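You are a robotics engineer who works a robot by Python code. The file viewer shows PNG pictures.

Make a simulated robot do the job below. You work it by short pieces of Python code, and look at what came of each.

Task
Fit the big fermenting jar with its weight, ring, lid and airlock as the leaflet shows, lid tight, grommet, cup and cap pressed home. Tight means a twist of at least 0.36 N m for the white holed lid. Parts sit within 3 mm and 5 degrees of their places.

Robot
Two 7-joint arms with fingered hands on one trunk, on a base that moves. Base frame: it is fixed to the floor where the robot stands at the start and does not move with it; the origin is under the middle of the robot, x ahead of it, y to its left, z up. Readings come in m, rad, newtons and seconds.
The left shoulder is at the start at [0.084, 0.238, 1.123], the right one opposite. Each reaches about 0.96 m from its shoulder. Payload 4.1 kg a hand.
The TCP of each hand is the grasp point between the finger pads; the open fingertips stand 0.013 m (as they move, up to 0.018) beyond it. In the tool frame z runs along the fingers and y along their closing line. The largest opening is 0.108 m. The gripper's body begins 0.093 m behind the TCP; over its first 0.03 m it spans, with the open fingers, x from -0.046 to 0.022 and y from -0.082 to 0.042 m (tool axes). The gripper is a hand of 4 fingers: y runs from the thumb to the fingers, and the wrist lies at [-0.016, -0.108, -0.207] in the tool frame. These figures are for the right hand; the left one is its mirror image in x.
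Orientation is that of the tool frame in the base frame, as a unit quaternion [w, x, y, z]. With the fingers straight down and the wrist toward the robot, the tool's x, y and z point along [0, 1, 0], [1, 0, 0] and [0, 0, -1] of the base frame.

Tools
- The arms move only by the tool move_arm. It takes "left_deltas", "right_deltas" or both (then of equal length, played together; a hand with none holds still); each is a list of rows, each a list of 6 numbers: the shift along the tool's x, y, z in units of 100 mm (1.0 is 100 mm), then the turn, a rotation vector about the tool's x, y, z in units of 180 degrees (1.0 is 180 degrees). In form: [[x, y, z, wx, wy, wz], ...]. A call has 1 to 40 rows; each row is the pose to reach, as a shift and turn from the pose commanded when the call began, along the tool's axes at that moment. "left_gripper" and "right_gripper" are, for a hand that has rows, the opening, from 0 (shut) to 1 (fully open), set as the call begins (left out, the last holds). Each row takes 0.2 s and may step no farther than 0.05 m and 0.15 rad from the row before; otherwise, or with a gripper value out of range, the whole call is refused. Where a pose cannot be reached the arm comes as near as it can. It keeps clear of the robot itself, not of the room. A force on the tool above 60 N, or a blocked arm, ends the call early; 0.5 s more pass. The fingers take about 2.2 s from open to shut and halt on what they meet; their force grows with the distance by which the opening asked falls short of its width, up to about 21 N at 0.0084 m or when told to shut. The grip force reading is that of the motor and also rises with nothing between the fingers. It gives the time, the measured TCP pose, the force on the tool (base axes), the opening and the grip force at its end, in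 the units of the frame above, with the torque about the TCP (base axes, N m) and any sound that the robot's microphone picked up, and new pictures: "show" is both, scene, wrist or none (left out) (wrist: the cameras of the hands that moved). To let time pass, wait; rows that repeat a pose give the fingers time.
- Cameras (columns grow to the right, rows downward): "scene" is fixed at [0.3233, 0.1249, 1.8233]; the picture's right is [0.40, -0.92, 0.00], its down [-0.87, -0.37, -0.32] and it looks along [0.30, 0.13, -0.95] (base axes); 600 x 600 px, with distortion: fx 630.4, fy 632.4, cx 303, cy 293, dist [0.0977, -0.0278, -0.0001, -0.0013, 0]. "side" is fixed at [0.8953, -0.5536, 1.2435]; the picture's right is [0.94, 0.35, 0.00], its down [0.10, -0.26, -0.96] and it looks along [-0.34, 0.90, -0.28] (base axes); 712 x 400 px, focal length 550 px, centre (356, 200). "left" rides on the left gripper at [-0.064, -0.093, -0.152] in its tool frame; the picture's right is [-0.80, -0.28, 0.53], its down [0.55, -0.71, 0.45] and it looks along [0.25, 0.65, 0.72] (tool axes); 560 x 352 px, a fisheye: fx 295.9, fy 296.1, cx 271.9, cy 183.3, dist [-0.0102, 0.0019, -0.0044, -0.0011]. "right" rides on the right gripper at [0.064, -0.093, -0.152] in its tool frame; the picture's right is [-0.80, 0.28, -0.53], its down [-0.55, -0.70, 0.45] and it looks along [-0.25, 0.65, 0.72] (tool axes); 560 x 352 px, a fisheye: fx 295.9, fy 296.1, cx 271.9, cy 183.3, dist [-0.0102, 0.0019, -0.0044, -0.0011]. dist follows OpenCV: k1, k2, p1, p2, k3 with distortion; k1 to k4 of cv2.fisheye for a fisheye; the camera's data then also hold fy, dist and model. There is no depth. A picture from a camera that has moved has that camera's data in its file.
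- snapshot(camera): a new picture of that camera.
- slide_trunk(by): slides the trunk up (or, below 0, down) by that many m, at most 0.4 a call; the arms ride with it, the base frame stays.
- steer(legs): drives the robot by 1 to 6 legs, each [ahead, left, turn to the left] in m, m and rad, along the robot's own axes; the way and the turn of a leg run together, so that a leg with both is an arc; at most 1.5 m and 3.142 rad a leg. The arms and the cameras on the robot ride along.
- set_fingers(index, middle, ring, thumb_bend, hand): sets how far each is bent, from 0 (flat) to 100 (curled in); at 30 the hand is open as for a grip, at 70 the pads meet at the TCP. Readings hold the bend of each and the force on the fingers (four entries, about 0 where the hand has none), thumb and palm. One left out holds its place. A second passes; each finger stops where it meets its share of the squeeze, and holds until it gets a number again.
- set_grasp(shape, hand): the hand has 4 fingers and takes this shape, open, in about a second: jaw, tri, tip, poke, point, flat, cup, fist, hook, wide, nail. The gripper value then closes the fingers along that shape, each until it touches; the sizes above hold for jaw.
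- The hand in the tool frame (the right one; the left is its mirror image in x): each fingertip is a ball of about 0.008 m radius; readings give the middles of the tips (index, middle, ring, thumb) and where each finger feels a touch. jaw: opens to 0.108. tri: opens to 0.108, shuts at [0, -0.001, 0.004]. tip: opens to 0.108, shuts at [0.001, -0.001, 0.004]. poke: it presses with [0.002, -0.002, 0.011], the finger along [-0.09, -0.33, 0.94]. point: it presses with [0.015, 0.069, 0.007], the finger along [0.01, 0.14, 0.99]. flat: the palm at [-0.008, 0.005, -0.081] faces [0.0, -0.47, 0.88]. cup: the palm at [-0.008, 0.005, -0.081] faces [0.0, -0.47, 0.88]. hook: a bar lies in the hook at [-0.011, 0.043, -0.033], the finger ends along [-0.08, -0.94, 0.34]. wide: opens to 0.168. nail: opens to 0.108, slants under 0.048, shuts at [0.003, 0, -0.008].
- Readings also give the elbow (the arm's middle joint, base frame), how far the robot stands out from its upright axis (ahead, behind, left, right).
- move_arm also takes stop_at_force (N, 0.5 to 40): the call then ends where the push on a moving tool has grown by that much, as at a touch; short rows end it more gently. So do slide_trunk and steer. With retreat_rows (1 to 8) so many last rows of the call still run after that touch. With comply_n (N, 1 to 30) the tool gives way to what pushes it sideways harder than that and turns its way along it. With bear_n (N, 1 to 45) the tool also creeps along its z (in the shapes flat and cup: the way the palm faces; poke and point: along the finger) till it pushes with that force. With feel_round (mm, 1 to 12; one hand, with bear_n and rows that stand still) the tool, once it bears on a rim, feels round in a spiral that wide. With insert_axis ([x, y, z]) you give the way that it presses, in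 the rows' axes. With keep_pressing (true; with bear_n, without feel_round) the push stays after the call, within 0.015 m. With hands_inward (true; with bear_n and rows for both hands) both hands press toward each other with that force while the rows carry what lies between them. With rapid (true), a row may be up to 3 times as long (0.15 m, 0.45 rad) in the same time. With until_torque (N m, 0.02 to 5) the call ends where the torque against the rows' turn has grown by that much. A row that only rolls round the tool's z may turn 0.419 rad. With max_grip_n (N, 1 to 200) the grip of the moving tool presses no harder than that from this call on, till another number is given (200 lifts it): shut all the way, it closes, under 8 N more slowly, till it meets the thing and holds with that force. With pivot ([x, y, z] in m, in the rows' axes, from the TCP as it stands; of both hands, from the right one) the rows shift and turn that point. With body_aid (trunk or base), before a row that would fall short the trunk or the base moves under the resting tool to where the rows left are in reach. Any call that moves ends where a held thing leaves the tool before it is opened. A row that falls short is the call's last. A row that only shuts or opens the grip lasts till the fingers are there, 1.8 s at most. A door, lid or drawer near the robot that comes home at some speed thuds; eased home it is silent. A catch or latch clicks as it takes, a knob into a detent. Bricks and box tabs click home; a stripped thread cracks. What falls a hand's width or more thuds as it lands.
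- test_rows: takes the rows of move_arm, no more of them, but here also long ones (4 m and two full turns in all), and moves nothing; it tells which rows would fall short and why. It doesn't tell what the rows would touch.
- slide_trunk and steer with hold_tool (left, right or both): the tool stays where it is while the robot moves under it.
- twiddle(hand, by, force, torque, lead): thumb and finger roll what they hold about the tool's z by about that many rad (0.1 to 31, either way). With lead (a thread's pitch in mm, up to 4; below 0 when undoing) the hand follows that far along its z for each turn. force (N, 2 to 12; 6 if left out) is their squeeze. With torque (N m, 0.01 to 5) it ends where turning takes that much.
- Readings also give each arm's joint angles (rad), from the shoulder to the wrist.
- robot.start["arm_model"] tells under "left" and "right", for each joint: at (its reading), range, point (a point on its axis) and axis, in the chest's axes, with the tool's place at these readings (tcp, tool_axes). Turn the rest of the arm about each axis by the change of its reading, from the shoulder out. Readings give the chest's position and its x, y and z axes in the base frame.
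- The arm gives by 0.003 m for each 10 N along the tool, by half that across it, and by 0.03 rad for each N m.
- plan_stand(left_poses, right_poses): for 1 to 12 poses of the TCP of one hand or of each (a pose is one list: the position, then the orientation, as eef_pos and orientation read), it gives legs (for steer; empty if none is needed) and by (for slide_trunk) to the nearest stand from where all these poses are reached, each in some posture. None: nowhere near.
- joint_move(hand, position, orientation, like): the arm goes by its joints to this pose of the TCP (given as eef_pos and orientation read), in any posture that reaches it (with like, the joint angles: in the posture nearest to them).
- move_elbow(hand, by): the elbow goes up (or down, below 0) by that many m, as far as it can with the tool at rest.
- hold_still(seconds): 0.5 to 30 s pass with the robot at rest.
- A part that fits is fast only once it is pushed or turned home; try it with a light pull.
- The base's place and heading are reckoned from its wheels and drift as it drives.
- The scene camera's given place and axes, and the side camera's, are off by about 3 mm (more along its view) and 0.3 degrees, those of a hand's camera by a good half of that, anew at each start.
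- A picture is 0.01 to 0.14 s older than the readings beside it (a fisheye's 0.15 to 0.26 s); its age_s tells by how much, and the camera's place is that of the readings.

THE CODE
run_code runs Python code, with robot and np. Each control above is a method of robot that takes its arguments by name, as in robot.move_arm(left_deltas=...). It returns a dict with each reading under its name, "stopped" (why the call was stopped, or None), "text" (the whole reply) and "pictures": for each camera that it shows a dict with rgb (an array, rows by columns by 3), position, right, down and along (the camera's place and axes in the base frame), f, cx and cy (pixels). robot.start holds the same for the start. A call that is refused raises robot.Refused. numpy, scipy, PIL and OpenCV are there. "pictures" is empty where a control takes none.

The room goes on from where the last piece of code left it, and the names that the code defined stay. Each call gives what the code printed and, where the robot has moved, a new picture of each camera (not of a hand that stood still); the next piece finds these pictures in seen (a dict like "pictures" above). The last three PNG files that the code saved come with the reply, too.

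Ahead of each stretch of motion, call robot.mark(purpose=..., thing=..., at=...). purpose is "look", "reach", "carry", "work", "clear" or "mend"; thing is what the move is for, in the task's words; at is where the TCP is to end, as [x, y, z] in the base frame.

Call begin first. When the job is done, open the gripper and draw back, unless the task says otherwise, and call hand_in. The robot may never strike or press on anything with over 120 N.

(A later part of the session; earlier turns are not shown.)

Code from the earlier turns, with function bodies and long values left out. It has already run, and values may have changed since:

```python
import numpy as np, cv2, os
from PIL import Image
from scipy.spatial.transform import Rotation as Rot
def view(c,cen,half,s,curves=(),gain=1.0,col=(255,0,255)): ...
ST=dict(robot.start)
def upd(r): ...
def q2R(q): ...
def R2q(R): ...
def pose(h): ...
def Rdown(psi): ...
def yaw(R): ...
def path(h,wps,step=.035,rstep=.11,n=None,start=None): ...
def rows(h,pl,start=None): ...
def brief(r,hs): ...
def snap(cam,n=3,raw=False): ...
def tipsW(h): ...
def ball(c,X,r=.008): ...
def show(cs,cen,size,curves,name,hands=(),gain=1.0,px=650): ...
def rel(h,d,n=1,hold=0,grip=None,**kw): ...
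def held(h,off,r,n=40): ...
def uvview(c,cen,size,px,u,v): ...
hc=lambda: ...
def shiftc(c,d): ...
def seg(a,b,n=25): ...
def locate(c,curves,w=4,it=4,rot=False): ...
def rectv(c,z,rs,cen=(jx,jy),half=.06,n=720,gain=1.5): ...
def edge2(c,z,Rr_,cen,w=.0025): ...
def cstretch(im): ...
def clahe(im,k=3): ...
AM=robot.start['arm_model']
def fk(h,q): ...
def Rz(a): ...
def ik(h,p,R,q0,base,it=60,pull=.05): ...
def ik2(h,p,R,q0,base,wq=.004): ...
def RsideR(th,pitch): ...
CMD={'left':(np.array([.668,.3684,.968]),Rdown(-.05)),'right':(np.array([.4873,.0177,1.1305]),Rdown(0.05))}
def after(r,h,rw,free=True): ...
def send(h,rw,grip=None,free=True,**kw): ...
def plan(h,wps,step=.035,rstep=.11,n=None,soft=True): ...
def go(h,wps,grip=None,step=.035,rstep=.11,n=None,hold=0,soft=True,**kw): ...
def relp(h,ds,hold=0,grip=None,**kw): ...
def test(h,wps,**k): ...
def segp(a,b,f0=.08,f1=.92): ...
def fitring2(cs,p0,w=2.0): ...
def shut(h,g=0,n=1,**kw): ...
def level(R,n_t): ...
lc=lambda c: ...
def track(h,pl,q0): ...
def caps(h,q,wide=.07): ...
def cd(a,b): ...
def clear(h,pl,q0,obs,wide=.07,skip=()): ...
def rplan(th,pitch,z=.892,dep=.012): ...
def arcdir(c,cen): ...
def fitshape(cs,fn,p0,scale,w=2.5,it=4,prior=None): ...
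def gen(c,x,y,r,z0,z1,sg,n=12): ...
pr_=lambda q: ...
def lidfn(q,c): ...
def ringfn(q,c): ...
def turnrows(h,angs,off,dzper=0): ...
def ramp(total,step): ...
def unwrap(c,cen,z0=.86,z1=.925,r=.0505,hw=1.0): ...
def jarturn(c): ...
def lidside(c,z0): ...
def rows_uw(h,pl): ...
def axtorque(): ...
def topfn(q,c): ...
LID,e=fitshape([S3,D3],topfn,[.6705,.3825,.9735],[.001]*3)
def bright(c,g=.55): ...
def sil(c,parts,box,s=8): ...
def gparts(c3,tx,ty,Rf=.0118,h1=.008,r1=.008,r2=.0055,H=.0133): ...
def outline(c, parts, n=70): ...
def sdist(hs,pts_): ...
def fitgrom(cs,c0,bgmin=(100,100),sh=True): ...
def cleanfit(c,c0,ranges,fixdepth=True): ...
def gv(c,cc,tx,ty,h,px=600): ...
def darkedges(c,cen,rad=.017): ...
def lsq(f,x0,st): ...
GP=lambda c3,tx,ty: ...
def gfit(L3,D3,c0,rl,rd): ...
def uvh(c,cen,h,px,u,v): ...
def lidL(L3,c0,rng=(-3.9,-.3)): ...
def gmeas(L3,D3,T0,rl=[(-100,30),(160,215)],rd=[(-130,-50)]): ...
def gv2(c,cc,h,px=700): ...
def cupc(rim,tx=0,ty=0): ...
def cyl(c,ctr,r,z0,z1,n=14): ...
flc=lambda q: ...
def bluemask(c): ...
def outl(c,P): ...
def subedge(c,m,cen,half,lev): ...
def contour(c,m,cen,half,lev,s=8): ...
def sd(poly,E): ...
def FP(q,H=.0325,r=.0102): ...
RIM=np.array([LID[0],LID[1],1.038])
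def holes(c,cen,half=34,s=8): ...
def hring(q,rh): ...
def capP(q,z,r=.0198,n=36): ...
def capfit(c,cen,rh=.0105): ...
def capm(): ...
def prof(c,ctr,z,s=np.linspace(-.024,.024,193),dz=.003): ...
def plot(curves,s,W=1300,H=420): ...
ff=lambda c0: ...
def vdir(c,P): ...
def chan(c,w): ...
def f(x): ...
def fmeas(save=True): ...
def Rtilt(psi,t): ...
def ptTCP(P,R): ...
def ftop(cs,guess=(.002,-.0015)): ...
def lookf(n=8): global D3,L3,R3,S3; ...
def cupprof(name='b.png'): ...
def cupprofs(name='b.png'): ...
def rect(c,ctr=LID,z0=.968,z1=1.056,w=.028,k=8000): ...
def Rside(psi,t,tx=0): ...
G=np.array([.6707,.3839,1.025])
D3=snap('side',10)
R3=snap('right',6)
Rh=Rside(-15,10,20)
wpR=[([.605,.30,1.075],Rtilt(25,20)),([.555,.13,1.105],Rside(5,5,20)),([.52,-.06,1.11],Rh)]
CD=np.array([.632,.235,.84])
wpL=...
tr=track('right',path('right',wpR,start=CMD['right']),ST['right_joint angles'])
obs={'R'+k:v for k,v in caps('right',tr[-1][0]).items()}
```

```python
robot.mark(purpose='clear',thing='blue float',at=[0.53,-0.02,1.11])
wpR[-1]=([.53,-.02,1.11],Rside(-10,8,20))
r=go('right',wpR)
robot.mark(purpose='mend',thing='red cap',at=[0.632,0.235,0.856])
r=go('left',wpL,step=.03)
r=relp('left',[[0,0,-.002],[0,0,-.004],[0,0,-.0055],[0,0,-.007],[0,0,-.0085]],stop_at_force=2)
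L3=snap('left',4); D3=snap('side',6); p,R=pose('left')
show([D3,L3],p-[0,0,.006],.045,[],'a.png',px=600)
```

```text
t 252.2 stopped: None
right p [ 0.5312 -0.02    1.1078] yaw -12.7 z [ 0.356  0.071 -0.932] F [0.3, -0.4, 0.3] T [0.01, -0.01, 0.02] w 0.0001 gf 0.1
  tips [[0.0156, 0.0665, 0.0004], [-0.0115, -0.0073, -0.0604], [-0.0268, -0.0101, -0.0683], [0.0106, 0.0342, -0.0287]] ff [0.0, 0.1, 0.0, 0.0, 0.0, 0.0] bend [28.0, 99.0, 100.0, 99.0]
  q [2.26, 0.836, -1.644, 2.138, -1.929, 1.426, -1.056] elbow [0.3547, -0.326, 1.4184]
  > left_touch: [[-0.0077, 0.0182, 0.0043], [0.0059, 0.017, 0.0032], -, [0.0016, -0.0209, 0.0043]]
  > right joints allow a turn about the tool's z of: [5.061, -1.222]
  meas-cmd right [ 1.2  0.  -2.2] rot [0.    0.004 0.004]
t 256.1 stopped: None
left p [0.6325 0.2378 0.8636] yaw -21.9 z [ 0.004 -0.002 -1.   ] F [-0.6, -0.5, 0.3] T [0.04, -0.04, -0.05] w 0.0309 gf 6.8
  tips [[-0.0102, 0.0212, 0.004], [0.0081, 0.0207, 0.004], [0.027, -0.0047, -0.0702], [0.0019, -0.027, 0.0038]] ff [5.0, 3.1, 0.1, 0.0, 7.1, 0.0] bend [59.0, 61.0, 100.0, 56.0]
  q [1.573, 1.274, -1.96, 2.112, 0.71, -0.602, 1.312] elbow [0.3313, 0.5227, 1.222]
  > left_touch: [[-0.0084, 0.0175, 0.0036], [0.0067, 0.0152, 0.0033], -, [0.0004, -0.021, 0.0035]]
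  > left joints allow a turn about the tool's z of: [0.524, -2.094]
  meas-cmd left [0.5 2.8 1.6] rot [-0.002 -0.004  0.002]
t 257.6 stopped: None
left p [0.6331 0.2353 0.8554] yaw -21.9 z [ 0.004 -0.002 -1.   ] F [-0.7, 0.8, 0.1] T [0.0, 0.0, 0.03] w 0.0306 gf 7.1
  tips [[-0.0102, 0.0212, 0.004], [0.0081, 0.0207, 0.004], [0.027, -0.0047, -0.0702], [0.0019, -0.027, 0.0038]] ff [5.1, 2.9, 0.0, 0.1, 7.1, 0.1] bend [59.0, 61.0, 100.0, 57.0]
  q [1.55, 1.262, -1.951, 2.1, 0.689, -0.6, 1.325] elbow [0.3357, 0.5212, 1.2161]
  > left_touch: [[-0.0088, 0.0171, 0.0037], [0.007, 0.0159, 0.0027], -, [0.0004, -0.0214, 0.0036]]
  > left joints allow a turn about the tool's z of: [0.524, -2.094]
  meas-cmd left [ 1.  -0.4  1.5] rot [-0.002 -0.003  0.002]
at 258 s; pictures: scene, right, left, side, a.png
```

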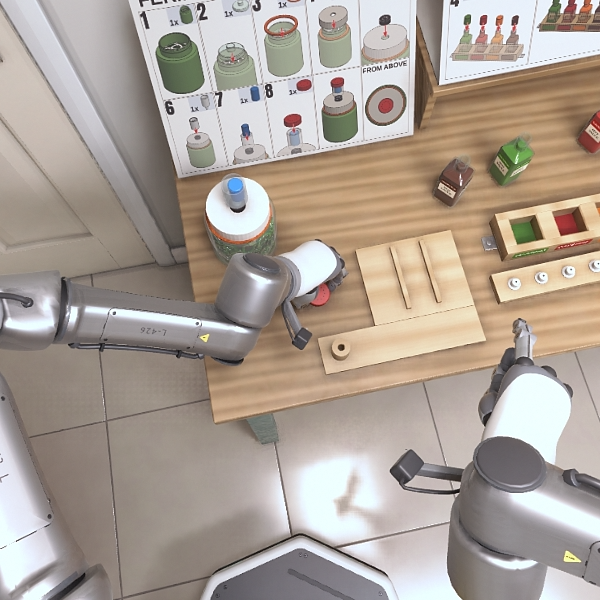

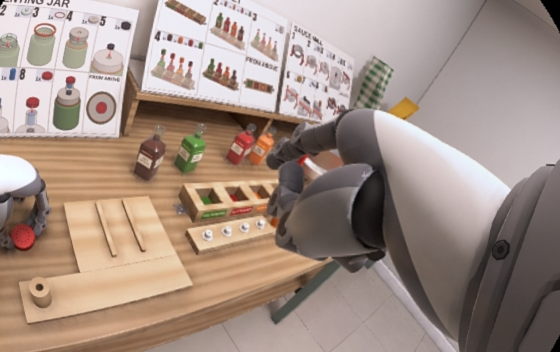

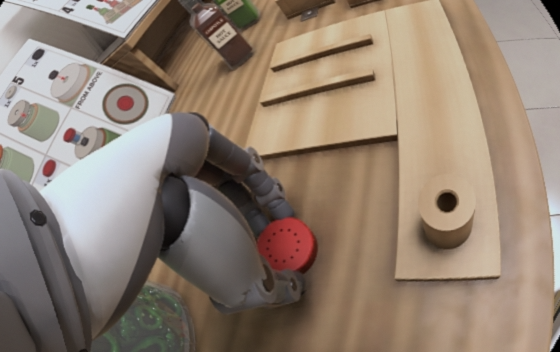

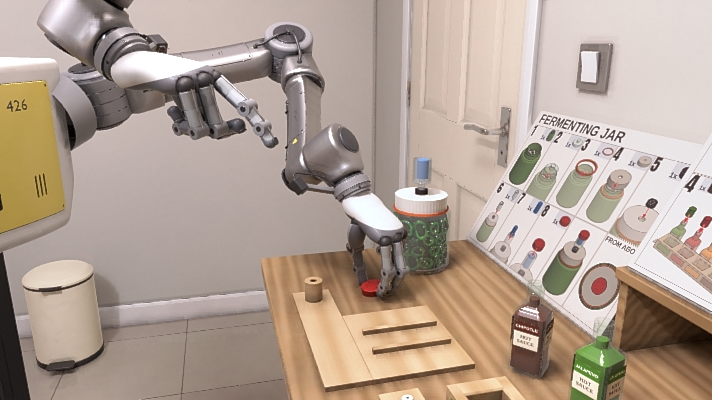

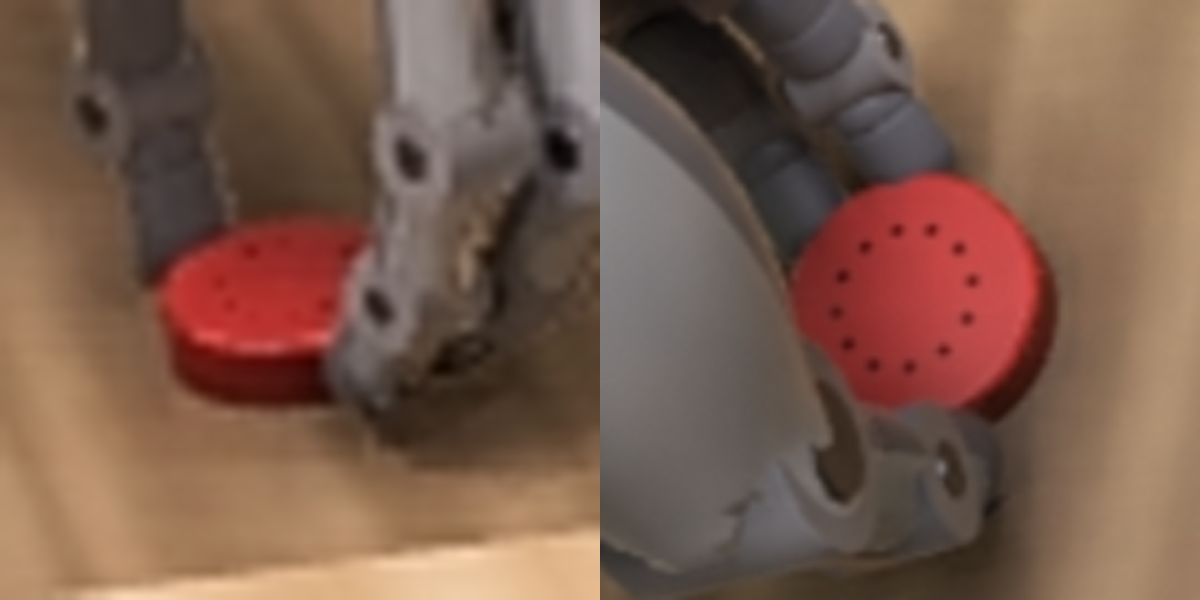

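```python
r=relp('left',[[0,0,-.0008],[0,0,-.0008],[0,0,.001],[0,0,.012],[0,0,.032]],grip=.46)
robot.mark(purpose='mend',thing='grommet',at=[0.671,0.3835,1.024])
r=go('left',[([.634,.245,.97],Rdown(-22)),([.648,.31,1.065],Rdown(-22)),([.668,.372,1.078],Rdown(-22)),([.6712,.3832,1.072],Rdown(-22)),([.6712,.3832,1.058],Rdown(-22))],hold=2)
L3=snap('left',6); D3=snap('side',10); S3=snap('scene',8); R3=snap('right',6)
lL=lidL(L3,LID+[.003,-.001,0])[0]; print(lL); p,R=pose('left'); print('lid in tool',(R.T@(lL[0]-p)).round(4))
show([S3,D3,L3],RIM+[0,0,.0],.05,cupc(RIM)[:1],'a.png',['left'],px=480,gain=1.2)
```

```text
t 260.1 stopped: None
left p [0.6336 0.2362 0.8863] yaw -21.9 z [ 0.004 -0.002 -1.   ] F [-0.9, 0.1, -0.1] T [0.01, 0.04, -0.01] w 0.0483 gf 0.0
  tips [[-0.0089, 0.033, 0.0034], [0.0089, 0.0324, 0.004], [0.0271, -0.0075, -0.0604], [0.0032, -0.0326, 0.0032]] ff [0.0, 0.0, 0.0, 0.0, 0.0, 0.0] bend [51.0, 52.0, 95.0, 53.0]
  q [1.628, 1.29, -1.958, 2.129, 0.792, -0.614, 1.265] elbow [0.3281, 0.5231, 1.2379]
  > left joints allow a turn about the tool's z of: [0.349, -2.094]
  meas-cmd left [1.2 0.6 0. ] rot [-0.001 -0.002  0.001]
t 263.2 stopped: None
left p [0.6709 0.3831 1.059 ] yaw -22.0 z [-0.003  0.001 -1.   ] F [0.0, -0.4, 0.6] T [-0.01, 0.0, 0.0] w 0.0483 gf 0.1
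  tips [[-0.0089, 0.033, 0.0034], [0.0089, 0.0324, 0.004], [0.0271, -0.0075, -0.0604], [0.0032, -0.0326, 0.0032]] ff [0.1, 0.0, 0.0, 0.0, 0.1, 0.0] bend [51.0, 52.0, 95.0, 53.0]
  q [1.974, 1.497, -1.927, 1.847, 1.772, -0.754, 0.309] elbow [0.25, 0.5428, 1.3082]
  > left_mean force: [-0.13, -0.02, 0.12]
  > right_mean force: [-0.06, 0.14, 0.29]
  > left joints allow a turn about the tool's z of: [1.92, -3.316]
  meas-cmd left [-0.3 -0.1  1. ] rot [ 0.001  0.003 -0.   ]
(array([0.67358605, 0.38271924, 0.97375395]), np.float64(0.09933187373039448))
lid in tool [0.0007 0.0029 0.0852]
at 263 s; pictures: scene, left, side, a.png
```

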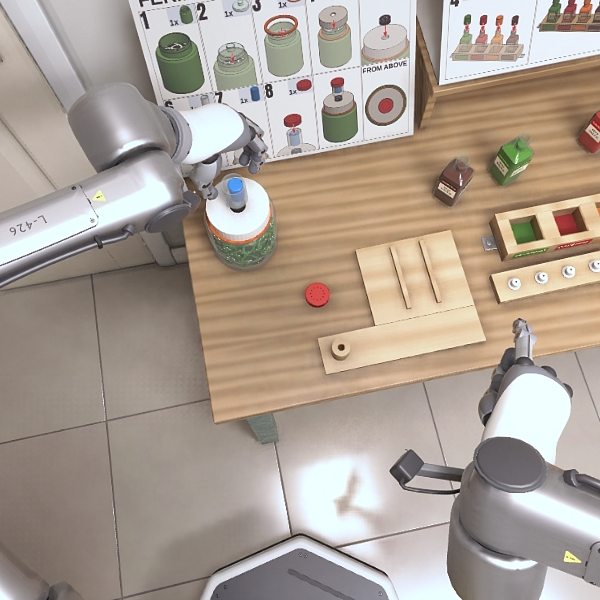

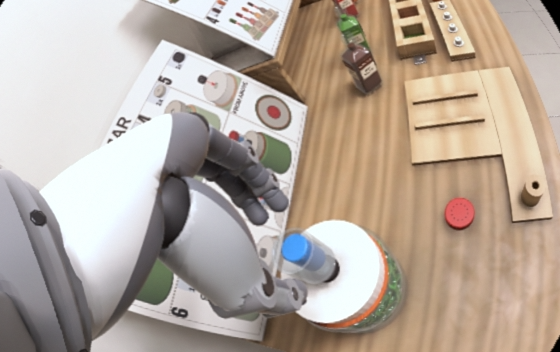

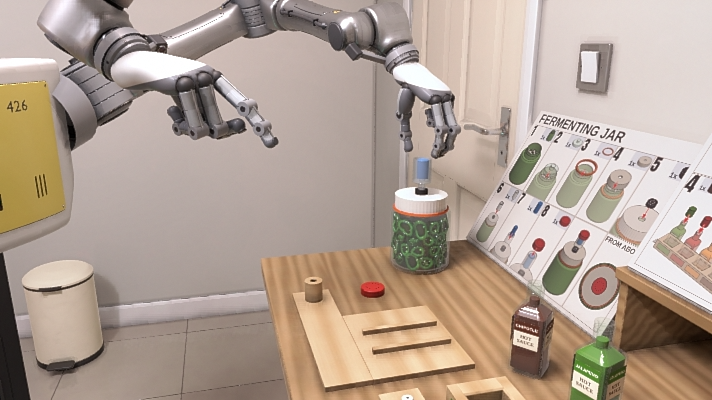

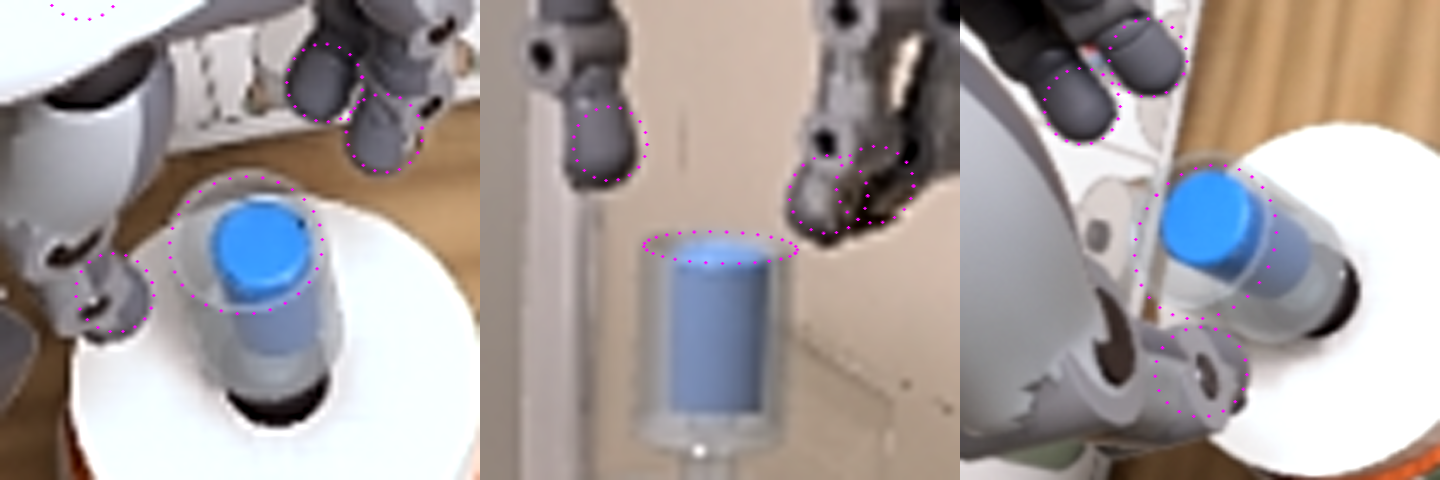

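```python
r=relp('left',[[.0007,.0003,-.008],[.0007,.0003,-.02],[.0007,.0003,-.03],[.0007,.0003,-.035]],hold=2,grip=.38)
L3=snap('left',6); D3=snap('side',10); S3=snap('scene',8)
lL=lidL(L3,LID+[.003,-.001,0])[0]; print(lL); p,R=pose('left'); print('lid in tool',(R.T@(lL[0]-p)).round(4),'LID in tool',(R.T@(LID-p)).round(4))
show([S3,D3,L3],RIM+[0,0,-.015],.045,cupc(RIM)[:1],'a.png',['left'],px=480,gain=1.2)
```

```text
t 264.5 stopped: None
left p [0.672  0.3836 1.0238] yaw -21.8 z [-0.004 -0.001 -1.   ] F [0.1, 0.0, 0.2] T [0.01, 0.01, 0.0] w 0.0405 gf 0.1
  tips [[-0.0088, 0.0284, 0.0058], [0.0085, 0.0284, 0.004], [0.0271, -0.0075, -0.0604], [0.0017, -0.0292, 0.0021]] ff [0.0, 0.0, 0.1, 0.0, 0.0, 0.0] bend [54.0, 55.0, 95.0, 55.0]
  q [1.937, 1.487, -1.977, 1.869, 1.714, -0.67, 0.344] elbow [0.2526, 0.5434, 1.3026]
  > left_mean force: [0.1, -0.48, 0.34]
  > right_mean force: [-0.05, 0.32, -0.05]
  > left joints allow a turn about the tool's z of: [1.92, -3.316]
  meas-cmd left [0.2 0.1 0.5] rot [-0.001  0.004  0.004]
(array([0.67357463, 0.38305202, 0.97333438]), np.float64(0.11883868625526803))
lid in tool [0.0002 0.0019 0.0505] LID in tool [-0.0001 -0.0012  0.0498]
at 265 s; pictures: scene, left, side, a.png
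```

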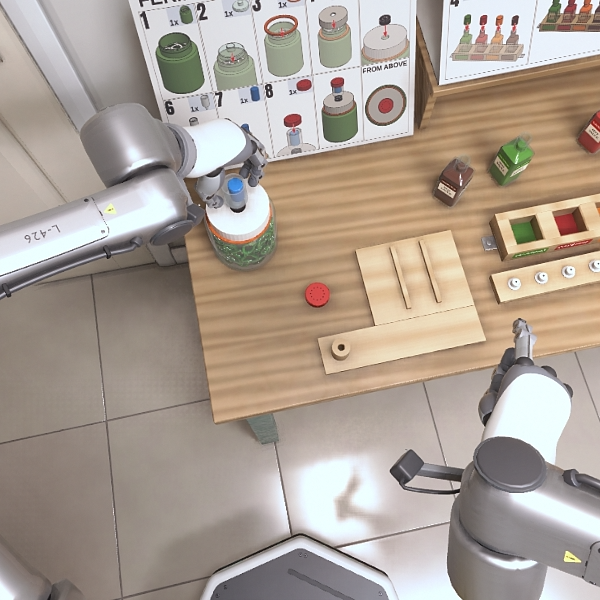

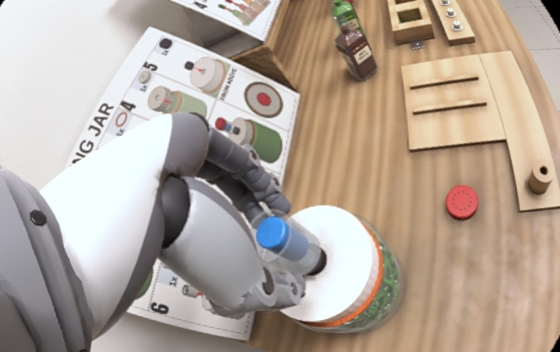

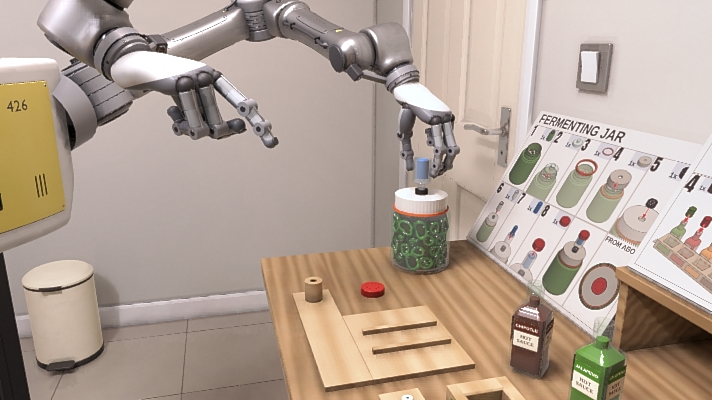

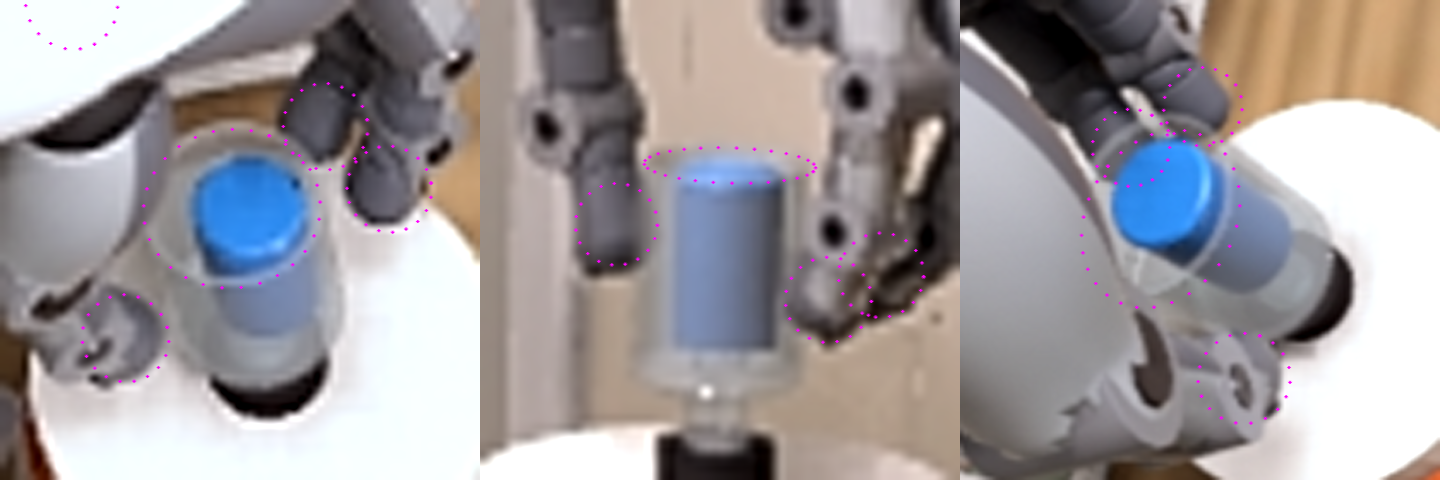

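```python
r=shut('left',0,n=4,max_grip_n=7.5)
L3=snap('left',6); D3=snap('side',14); S3=snap('scene',8)
def cupview(name='a.png'):
    Image.fromarray(np.hstack([rect(D3,z0=.968,z1=1.062),rect(L3,lidL(L3,LID+[.003,-.001,0])[0][0],z0=.955,z1=1.049),rect(S3,z0=.955,z1=1.049)])).save(name)
cupview()
```

```text
t 266.2 stopped: None
left p [0.6718 0.3832 1.0237] yaw -21.8 z [ 0.  0. -1.] F [0.7, 0.4, 0.2] T [0.0, 0.05, 0.0] w 0.0279 gf 5.5
  tips [[-0.0095, 0.0213, 0.004], [0.009, 0.0187, 0.0041], [0.0275, -0.007, -0.0661], [0.0012, -0.0237, 0.0026]] ff [2.4, 2.1, 0.0, 0.1, 4.5, 0.0] bend [60.0, 62.0, 99.0, 59.0]
  q [1.937, 1.487, -1.977, 1.871, 1.712, -0.67, 0.347] elbow [0.2526, 0.5434, 1.3026]
  > left_mean force: [-0.02, 0.14, 0.27]
  > left_touch: [[-0.0083, 0.0161, 0.0039], [0.0057, 0.0142, 0.0039], -, [0.0008, -0.0166, 0.0028]]
  > right_mean force: [-0.01, 0.06, 0.22]
  > left joints allow a turn about the tool's z of: [1.92, -3.316]
  meas-cmd left [-0.1 -0.3  0.3] rot [ 0.    -0.002  0.003]
Traceback (most recent call last):
  File "code138", line 5, in <module>
    cupview()
    ~~~~~~~^^
  File "code138", line 4, in cupview
    Image.fromarray(np.hstack([rect(D3,z0=.968,z1=1.062),rect(L3,lidL(L3,LID+[.003,-.001,0])[0][0],z0=.955,z1=1.049),rect(S3,z0=.955,z1=1.049)])).save(name)
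                    ~~~~~~~~~^^^^^^^^^^^^^^^^^^^^^^^^^^^^^^^^^^^^^^^^^^^^^^^^^^^^^^^^^^^^^^^^^^^^^^^^^^^^^^^^^^^^^^^^^^^^^^^^^^^^^^^^^^^^^^^^^^^
ValueError: all the input array dimensions except for the concatenation axis must match exactly, but along dimension 0, the array at index 0 has size 753 and the array at index 1 has size 752
at 266 s; pictures: scene, left, side
```

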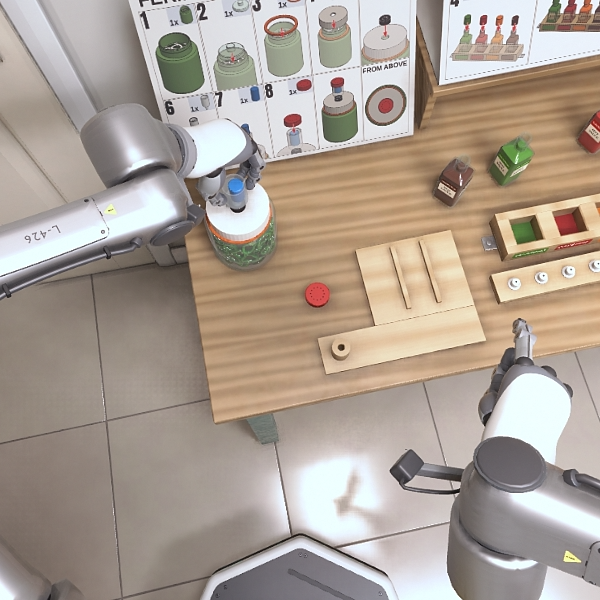

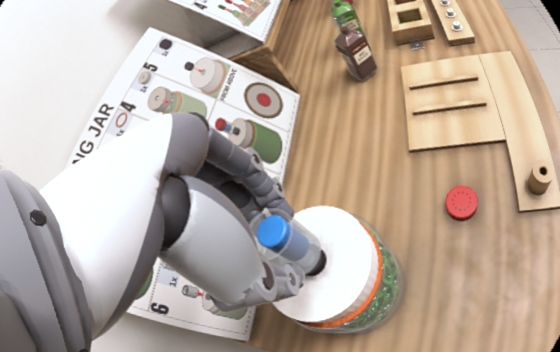

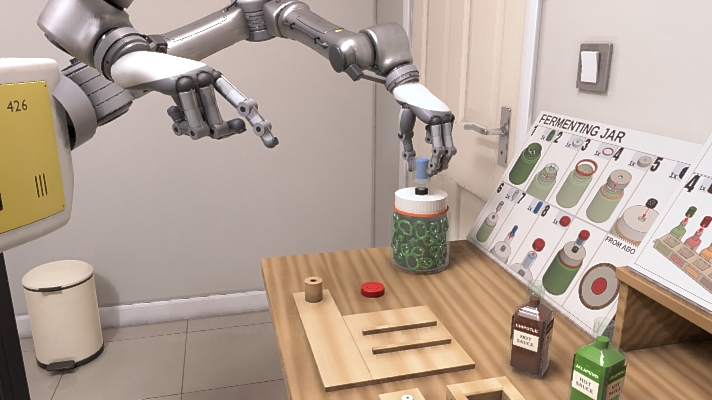

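```python
def cupview(name='a.png'):
    ims=[rect(D3,z0=.968,z1=1.062),rect(L3,lidL(L3,LID+[.003,-.001,0])[0][0],z0=.955,z1=1.049),rect(S3,z0=.955,z1=1.049)]
    Image.fromarray(np.hstack([i[:750,:446] for i in ims])).save(name)
cupview('b.png')
r=relp('left',[[0,0,0],[0,0,.001],[0,0,.003],[0,0,.006],[0,0,.009],[0,0,.012],[0,0,.0135]],hold=1,grip=0,max_grip_n=13,stop_at_force=3)
L3=snap('left',6); D3=snap('side',14); S3=snap('scene',8)
cupview()
```

```text
t 268.3 stopped: None
left p [0.6717 0.3818 1.0368] yaw -21.8 z [ 0.  0. -1.] F [-0.6, -0.4, -0.2] T [-0.03, 0.01, 0.01] w 0.0284 gf 9.4
  tips [[-0.01, 0.0208, 0.0042], [0.009, 0.0187, 0.0041], [0.0269, -0.0048, -0.0711], [0.0012, -0.0237, 0.0026]] ff [4.6, 3.7, 0.1, 0.0, 8.1, 0.0] bend [60.0, 62.0, 100.0, 59.0]
  q [1.951, 1.489, -1.962, 1.866, 1.731, -0.698, 0.337] elbow [0.254, 0.5432, 1.3041]
  > left_touch: [[-0.0081, 0.0163, 0.0038], [0.0054, 0.0146, 0.0037], -, [0.0011, -0.0166, 0.0028]]
  > left joints allow a turn about the tool's z of: [1.92, -3.316]
  meas-cmd left [-0.2 -1.6 -0.2] rot [ 0.    -0.001  0.002]
at 268 s; pictures: scene, left, side, b.png, a.png
```

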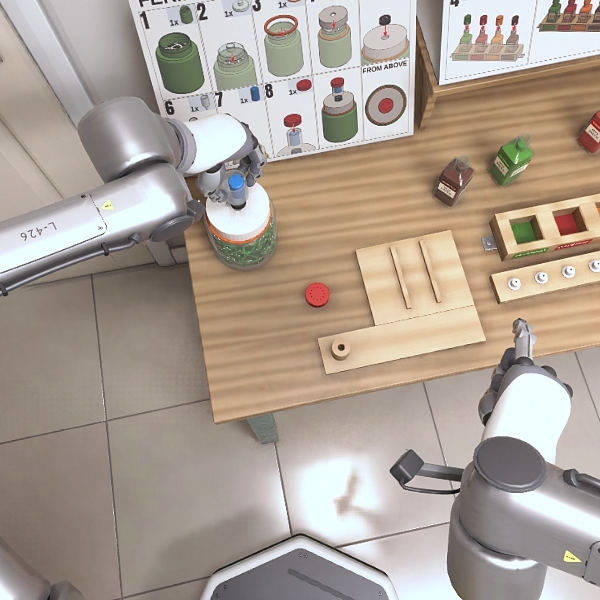

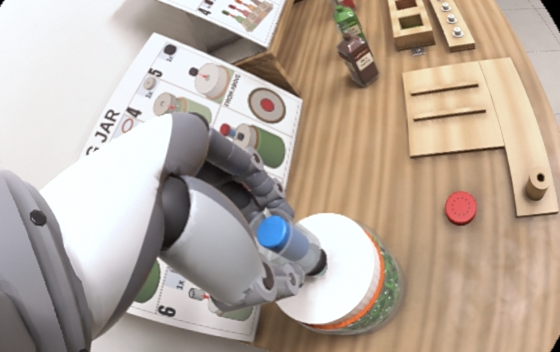

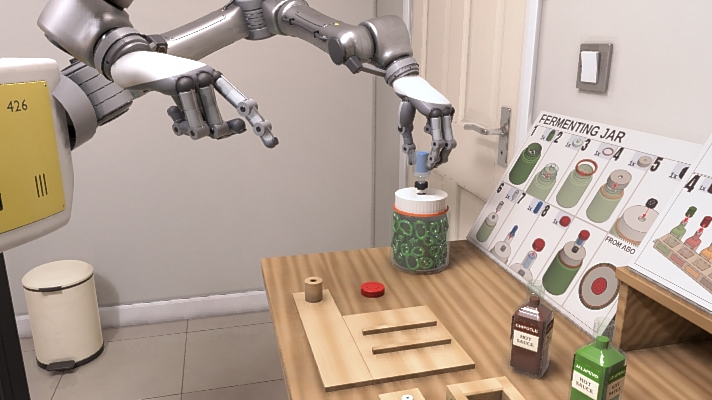

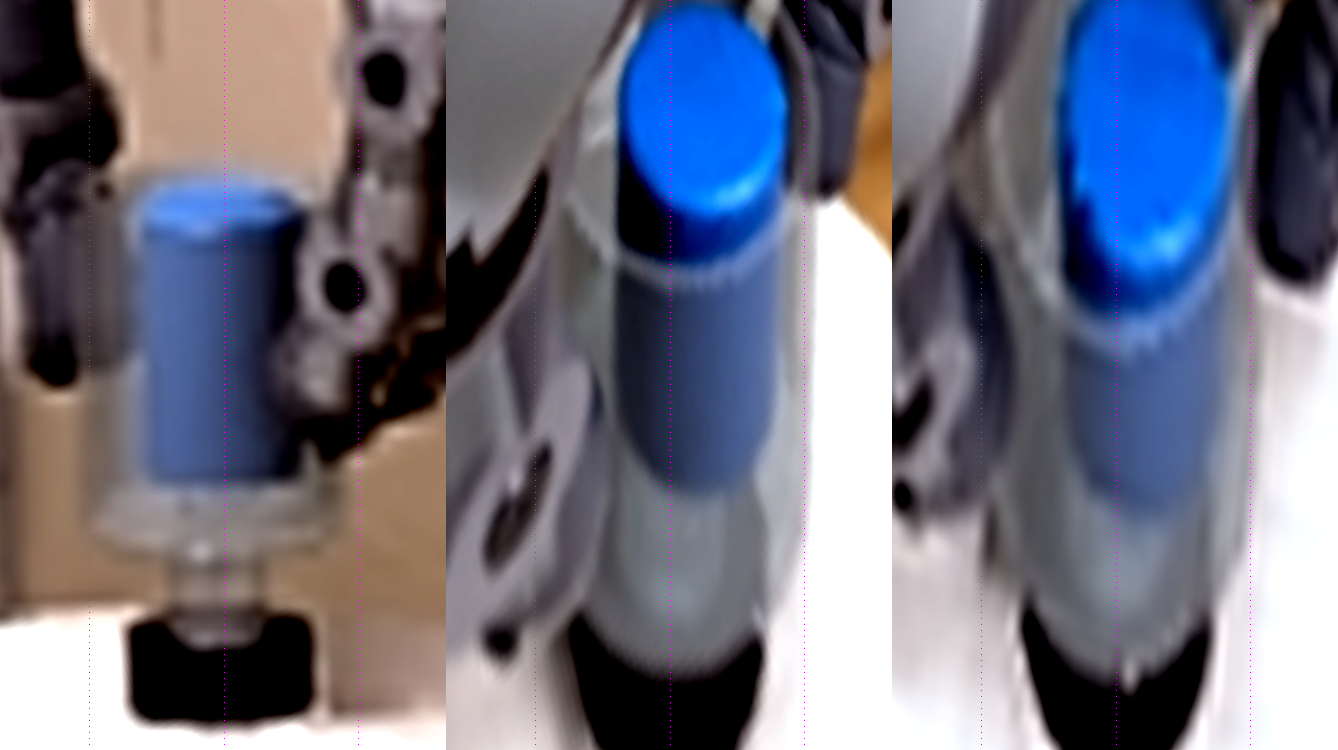

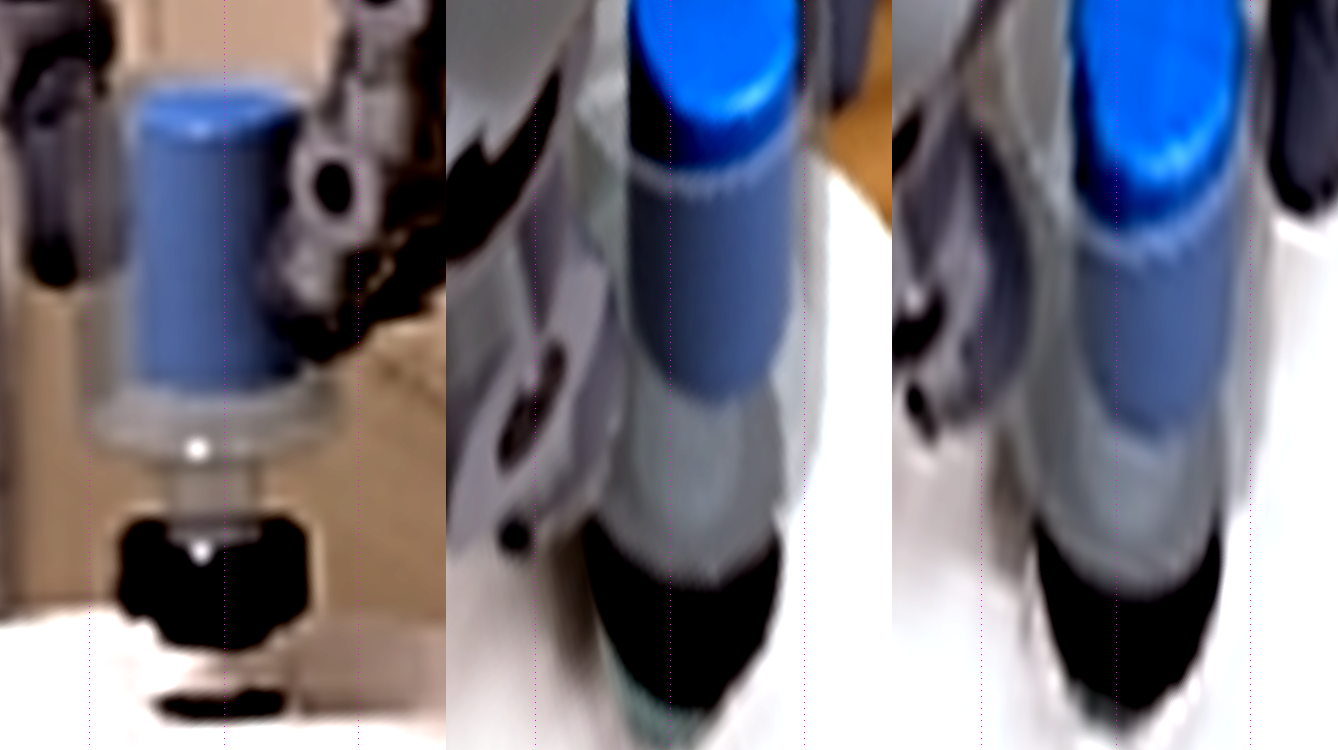

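```python
r=relp('left',[[.0002,.0003,-.002],[.0003,.0005,-.0045],[.0003,.0005,-.0062]],hold=2)
L3=snap('left',10); D3=snap('side',20); S3=snap('scene',12); R3=snap('right',12)
cupview()
lL=lidL(L3,LID+[.003,-.001,0])[0][0]
a=view(L3,lL+[0,0,.04],50,7,[np.c_[np.tile(lL[:2],(30,1)),np.linspace(0,.075,30)+lL[2]]],1.5); b=view(R3,LID+[0,0,.035],25,14,[],1.5)
Image.fromarray(np.hstack([a,b])).save('b.png')
```

```text
t 269.8 stopped: None
left p [0.6715 0.384  1.0302] yaw -21.8 z [ 0.  0. -1.] F [0.3, -0.2, -1.2] T [0.01, 0.03, -0.01] w 0.0284 gf 9.0
  tips [[-0.01, 0.0208, 0.0042], [0.009, 0.0187, 0.0041], [0.0269, -0.0048, -0.0711], [0.0012, -0.0237, 0.0026]] ff [4.5, 3.7, 0.0, 0.1, 8.1, 0.1] bend [60.0, 62.0, 100.0, 59.0]
  q [1.939, 1.491, -1.963, 1.868, 1.723, -0.686, 0.339] elbow [0.2523, 0.5445, 1.3026]
  > left_mean force: [-0.02, 0.18, -0.36]
  > left_touch: [[-0.0072, 0.0169, 0.0034], [0.0066, 0.0137, 0.0042], -, [0.001, -0.0158, 0.0026]]
  > right_mean force: [0.23, -0.09, -0.22]
  > left joints allow a turn about the tool's z of: [1.92, -3.316]
  meas-cmd left [-0.6  0.5 -0.5] rot [ 0.    -0.001  0.002]
at 270 s; pictures: scene, left, side, a.png, b.png
```

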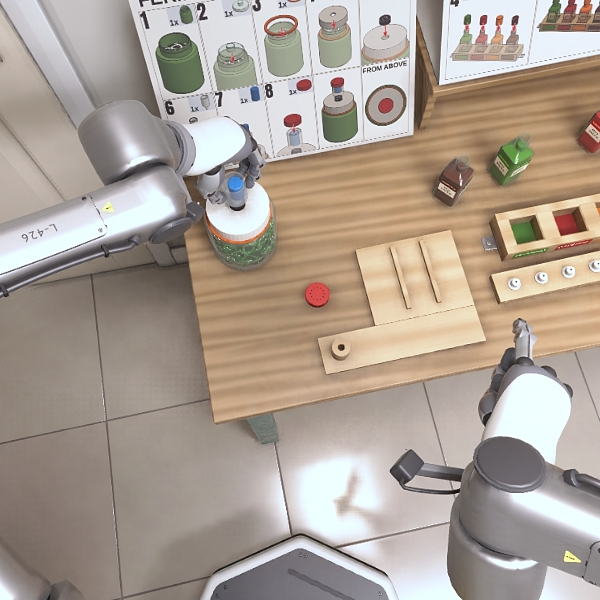

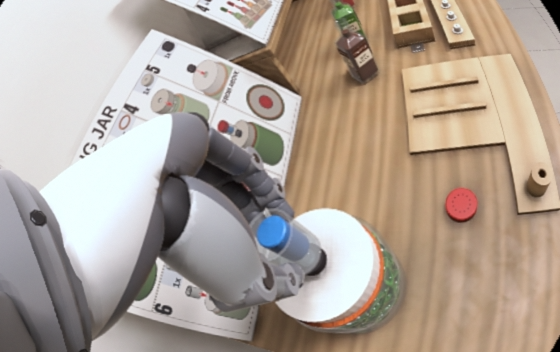

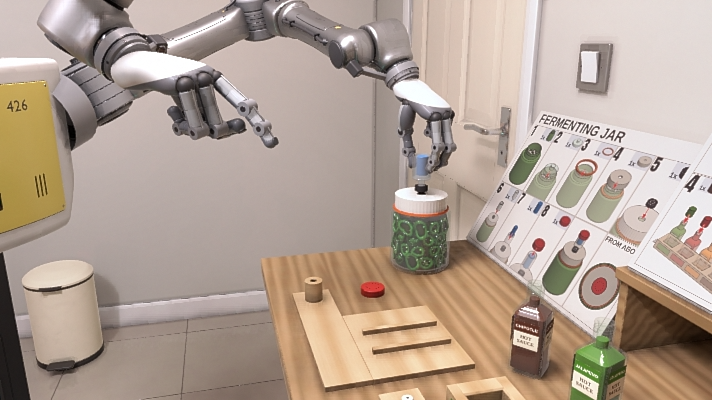

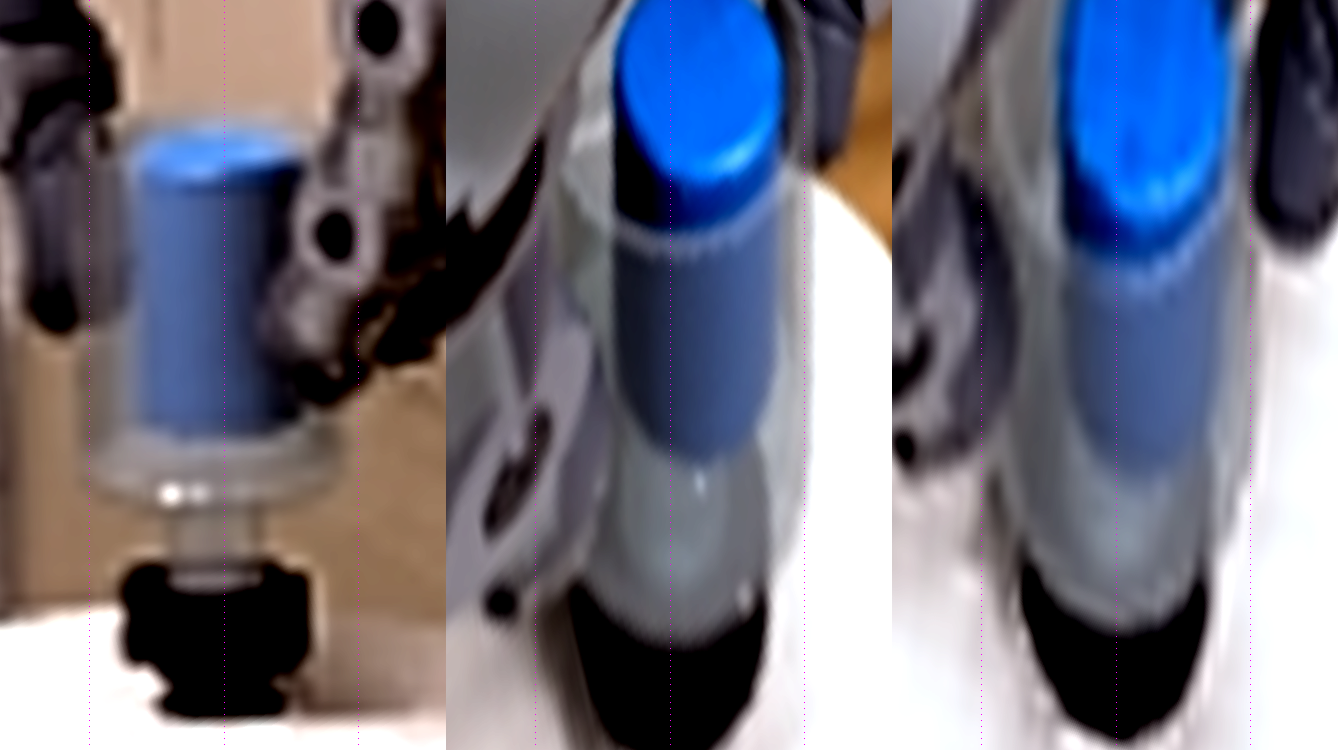

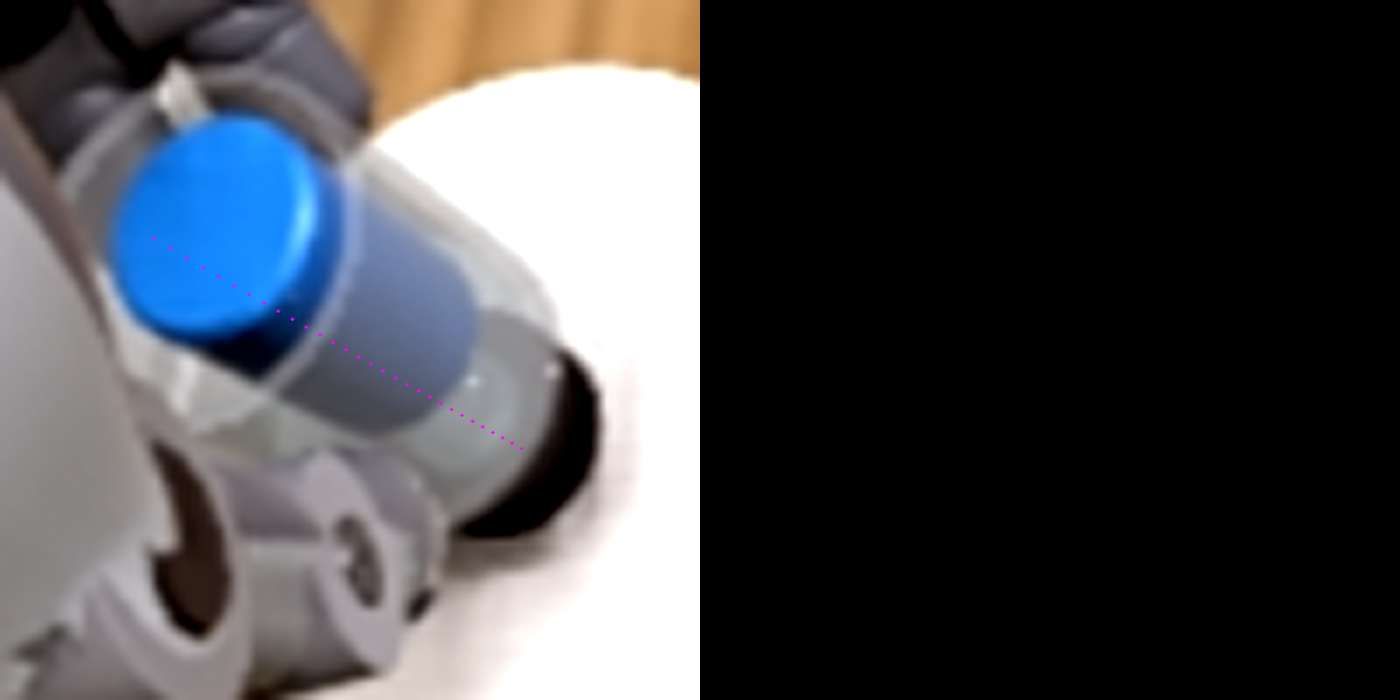

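```python
dx,dy=.0005,.0003
r=relp('left',[[dx,dy,-.001],[dx,dy,-.003],[dx,dy,-.005],[dx,dy,-.0065],[dx,dy,-.0078],[dx,dy,-.009]],hold=2,stop_at_force=6)
L3=snap('left',6); D3=snap('side',14); S3=snap('scene',8)
cupview()
```

```text
t 271.9 stopped: None
left p [0.6726 0.384  1.0229] yaw -21.8 z [ 0.  0. -1.] F [-1.9, 1.3, 4.8] T [0.01, 0.05, -0.03] w 0.0261 gf 12.9
  tips [[-0.0096, 0.0204, 0.004], [0.0103, 0.0183, 0.0025], [0.0269, -0.0048, -0.0711], [0.0012, -0.0237, 0.0026]] ff [5.7, 4.4, 0.0, 0.0, 12.2, 0.0] bend [61.0, 63.0, 100.0, 59.0]
  q [1.923, 1.485, -1.965, 1.868, 1.707, -0.67, 0.347] elbow [0.2553, 0.5467, 1.3008]
  > left_mean force: [-0.89, 1.35, 4.91]
  > left_touch: [[-0.0072, 0.0158, 0.0035], [0.0074, 0.0127, 0.0024], -, [0.001, -0.0168, 0.0027]]
  > right_mean force: [0.21, 0.03, 0.15]
  > left joints allow a turn about the tool's z of: [1.92, -3.316]
  meas-cmd left [0.1 0.1 1.3] rot [ 0.    -0.001  0.001]
at 272 s; pictures: scene, left, side, a.png
```

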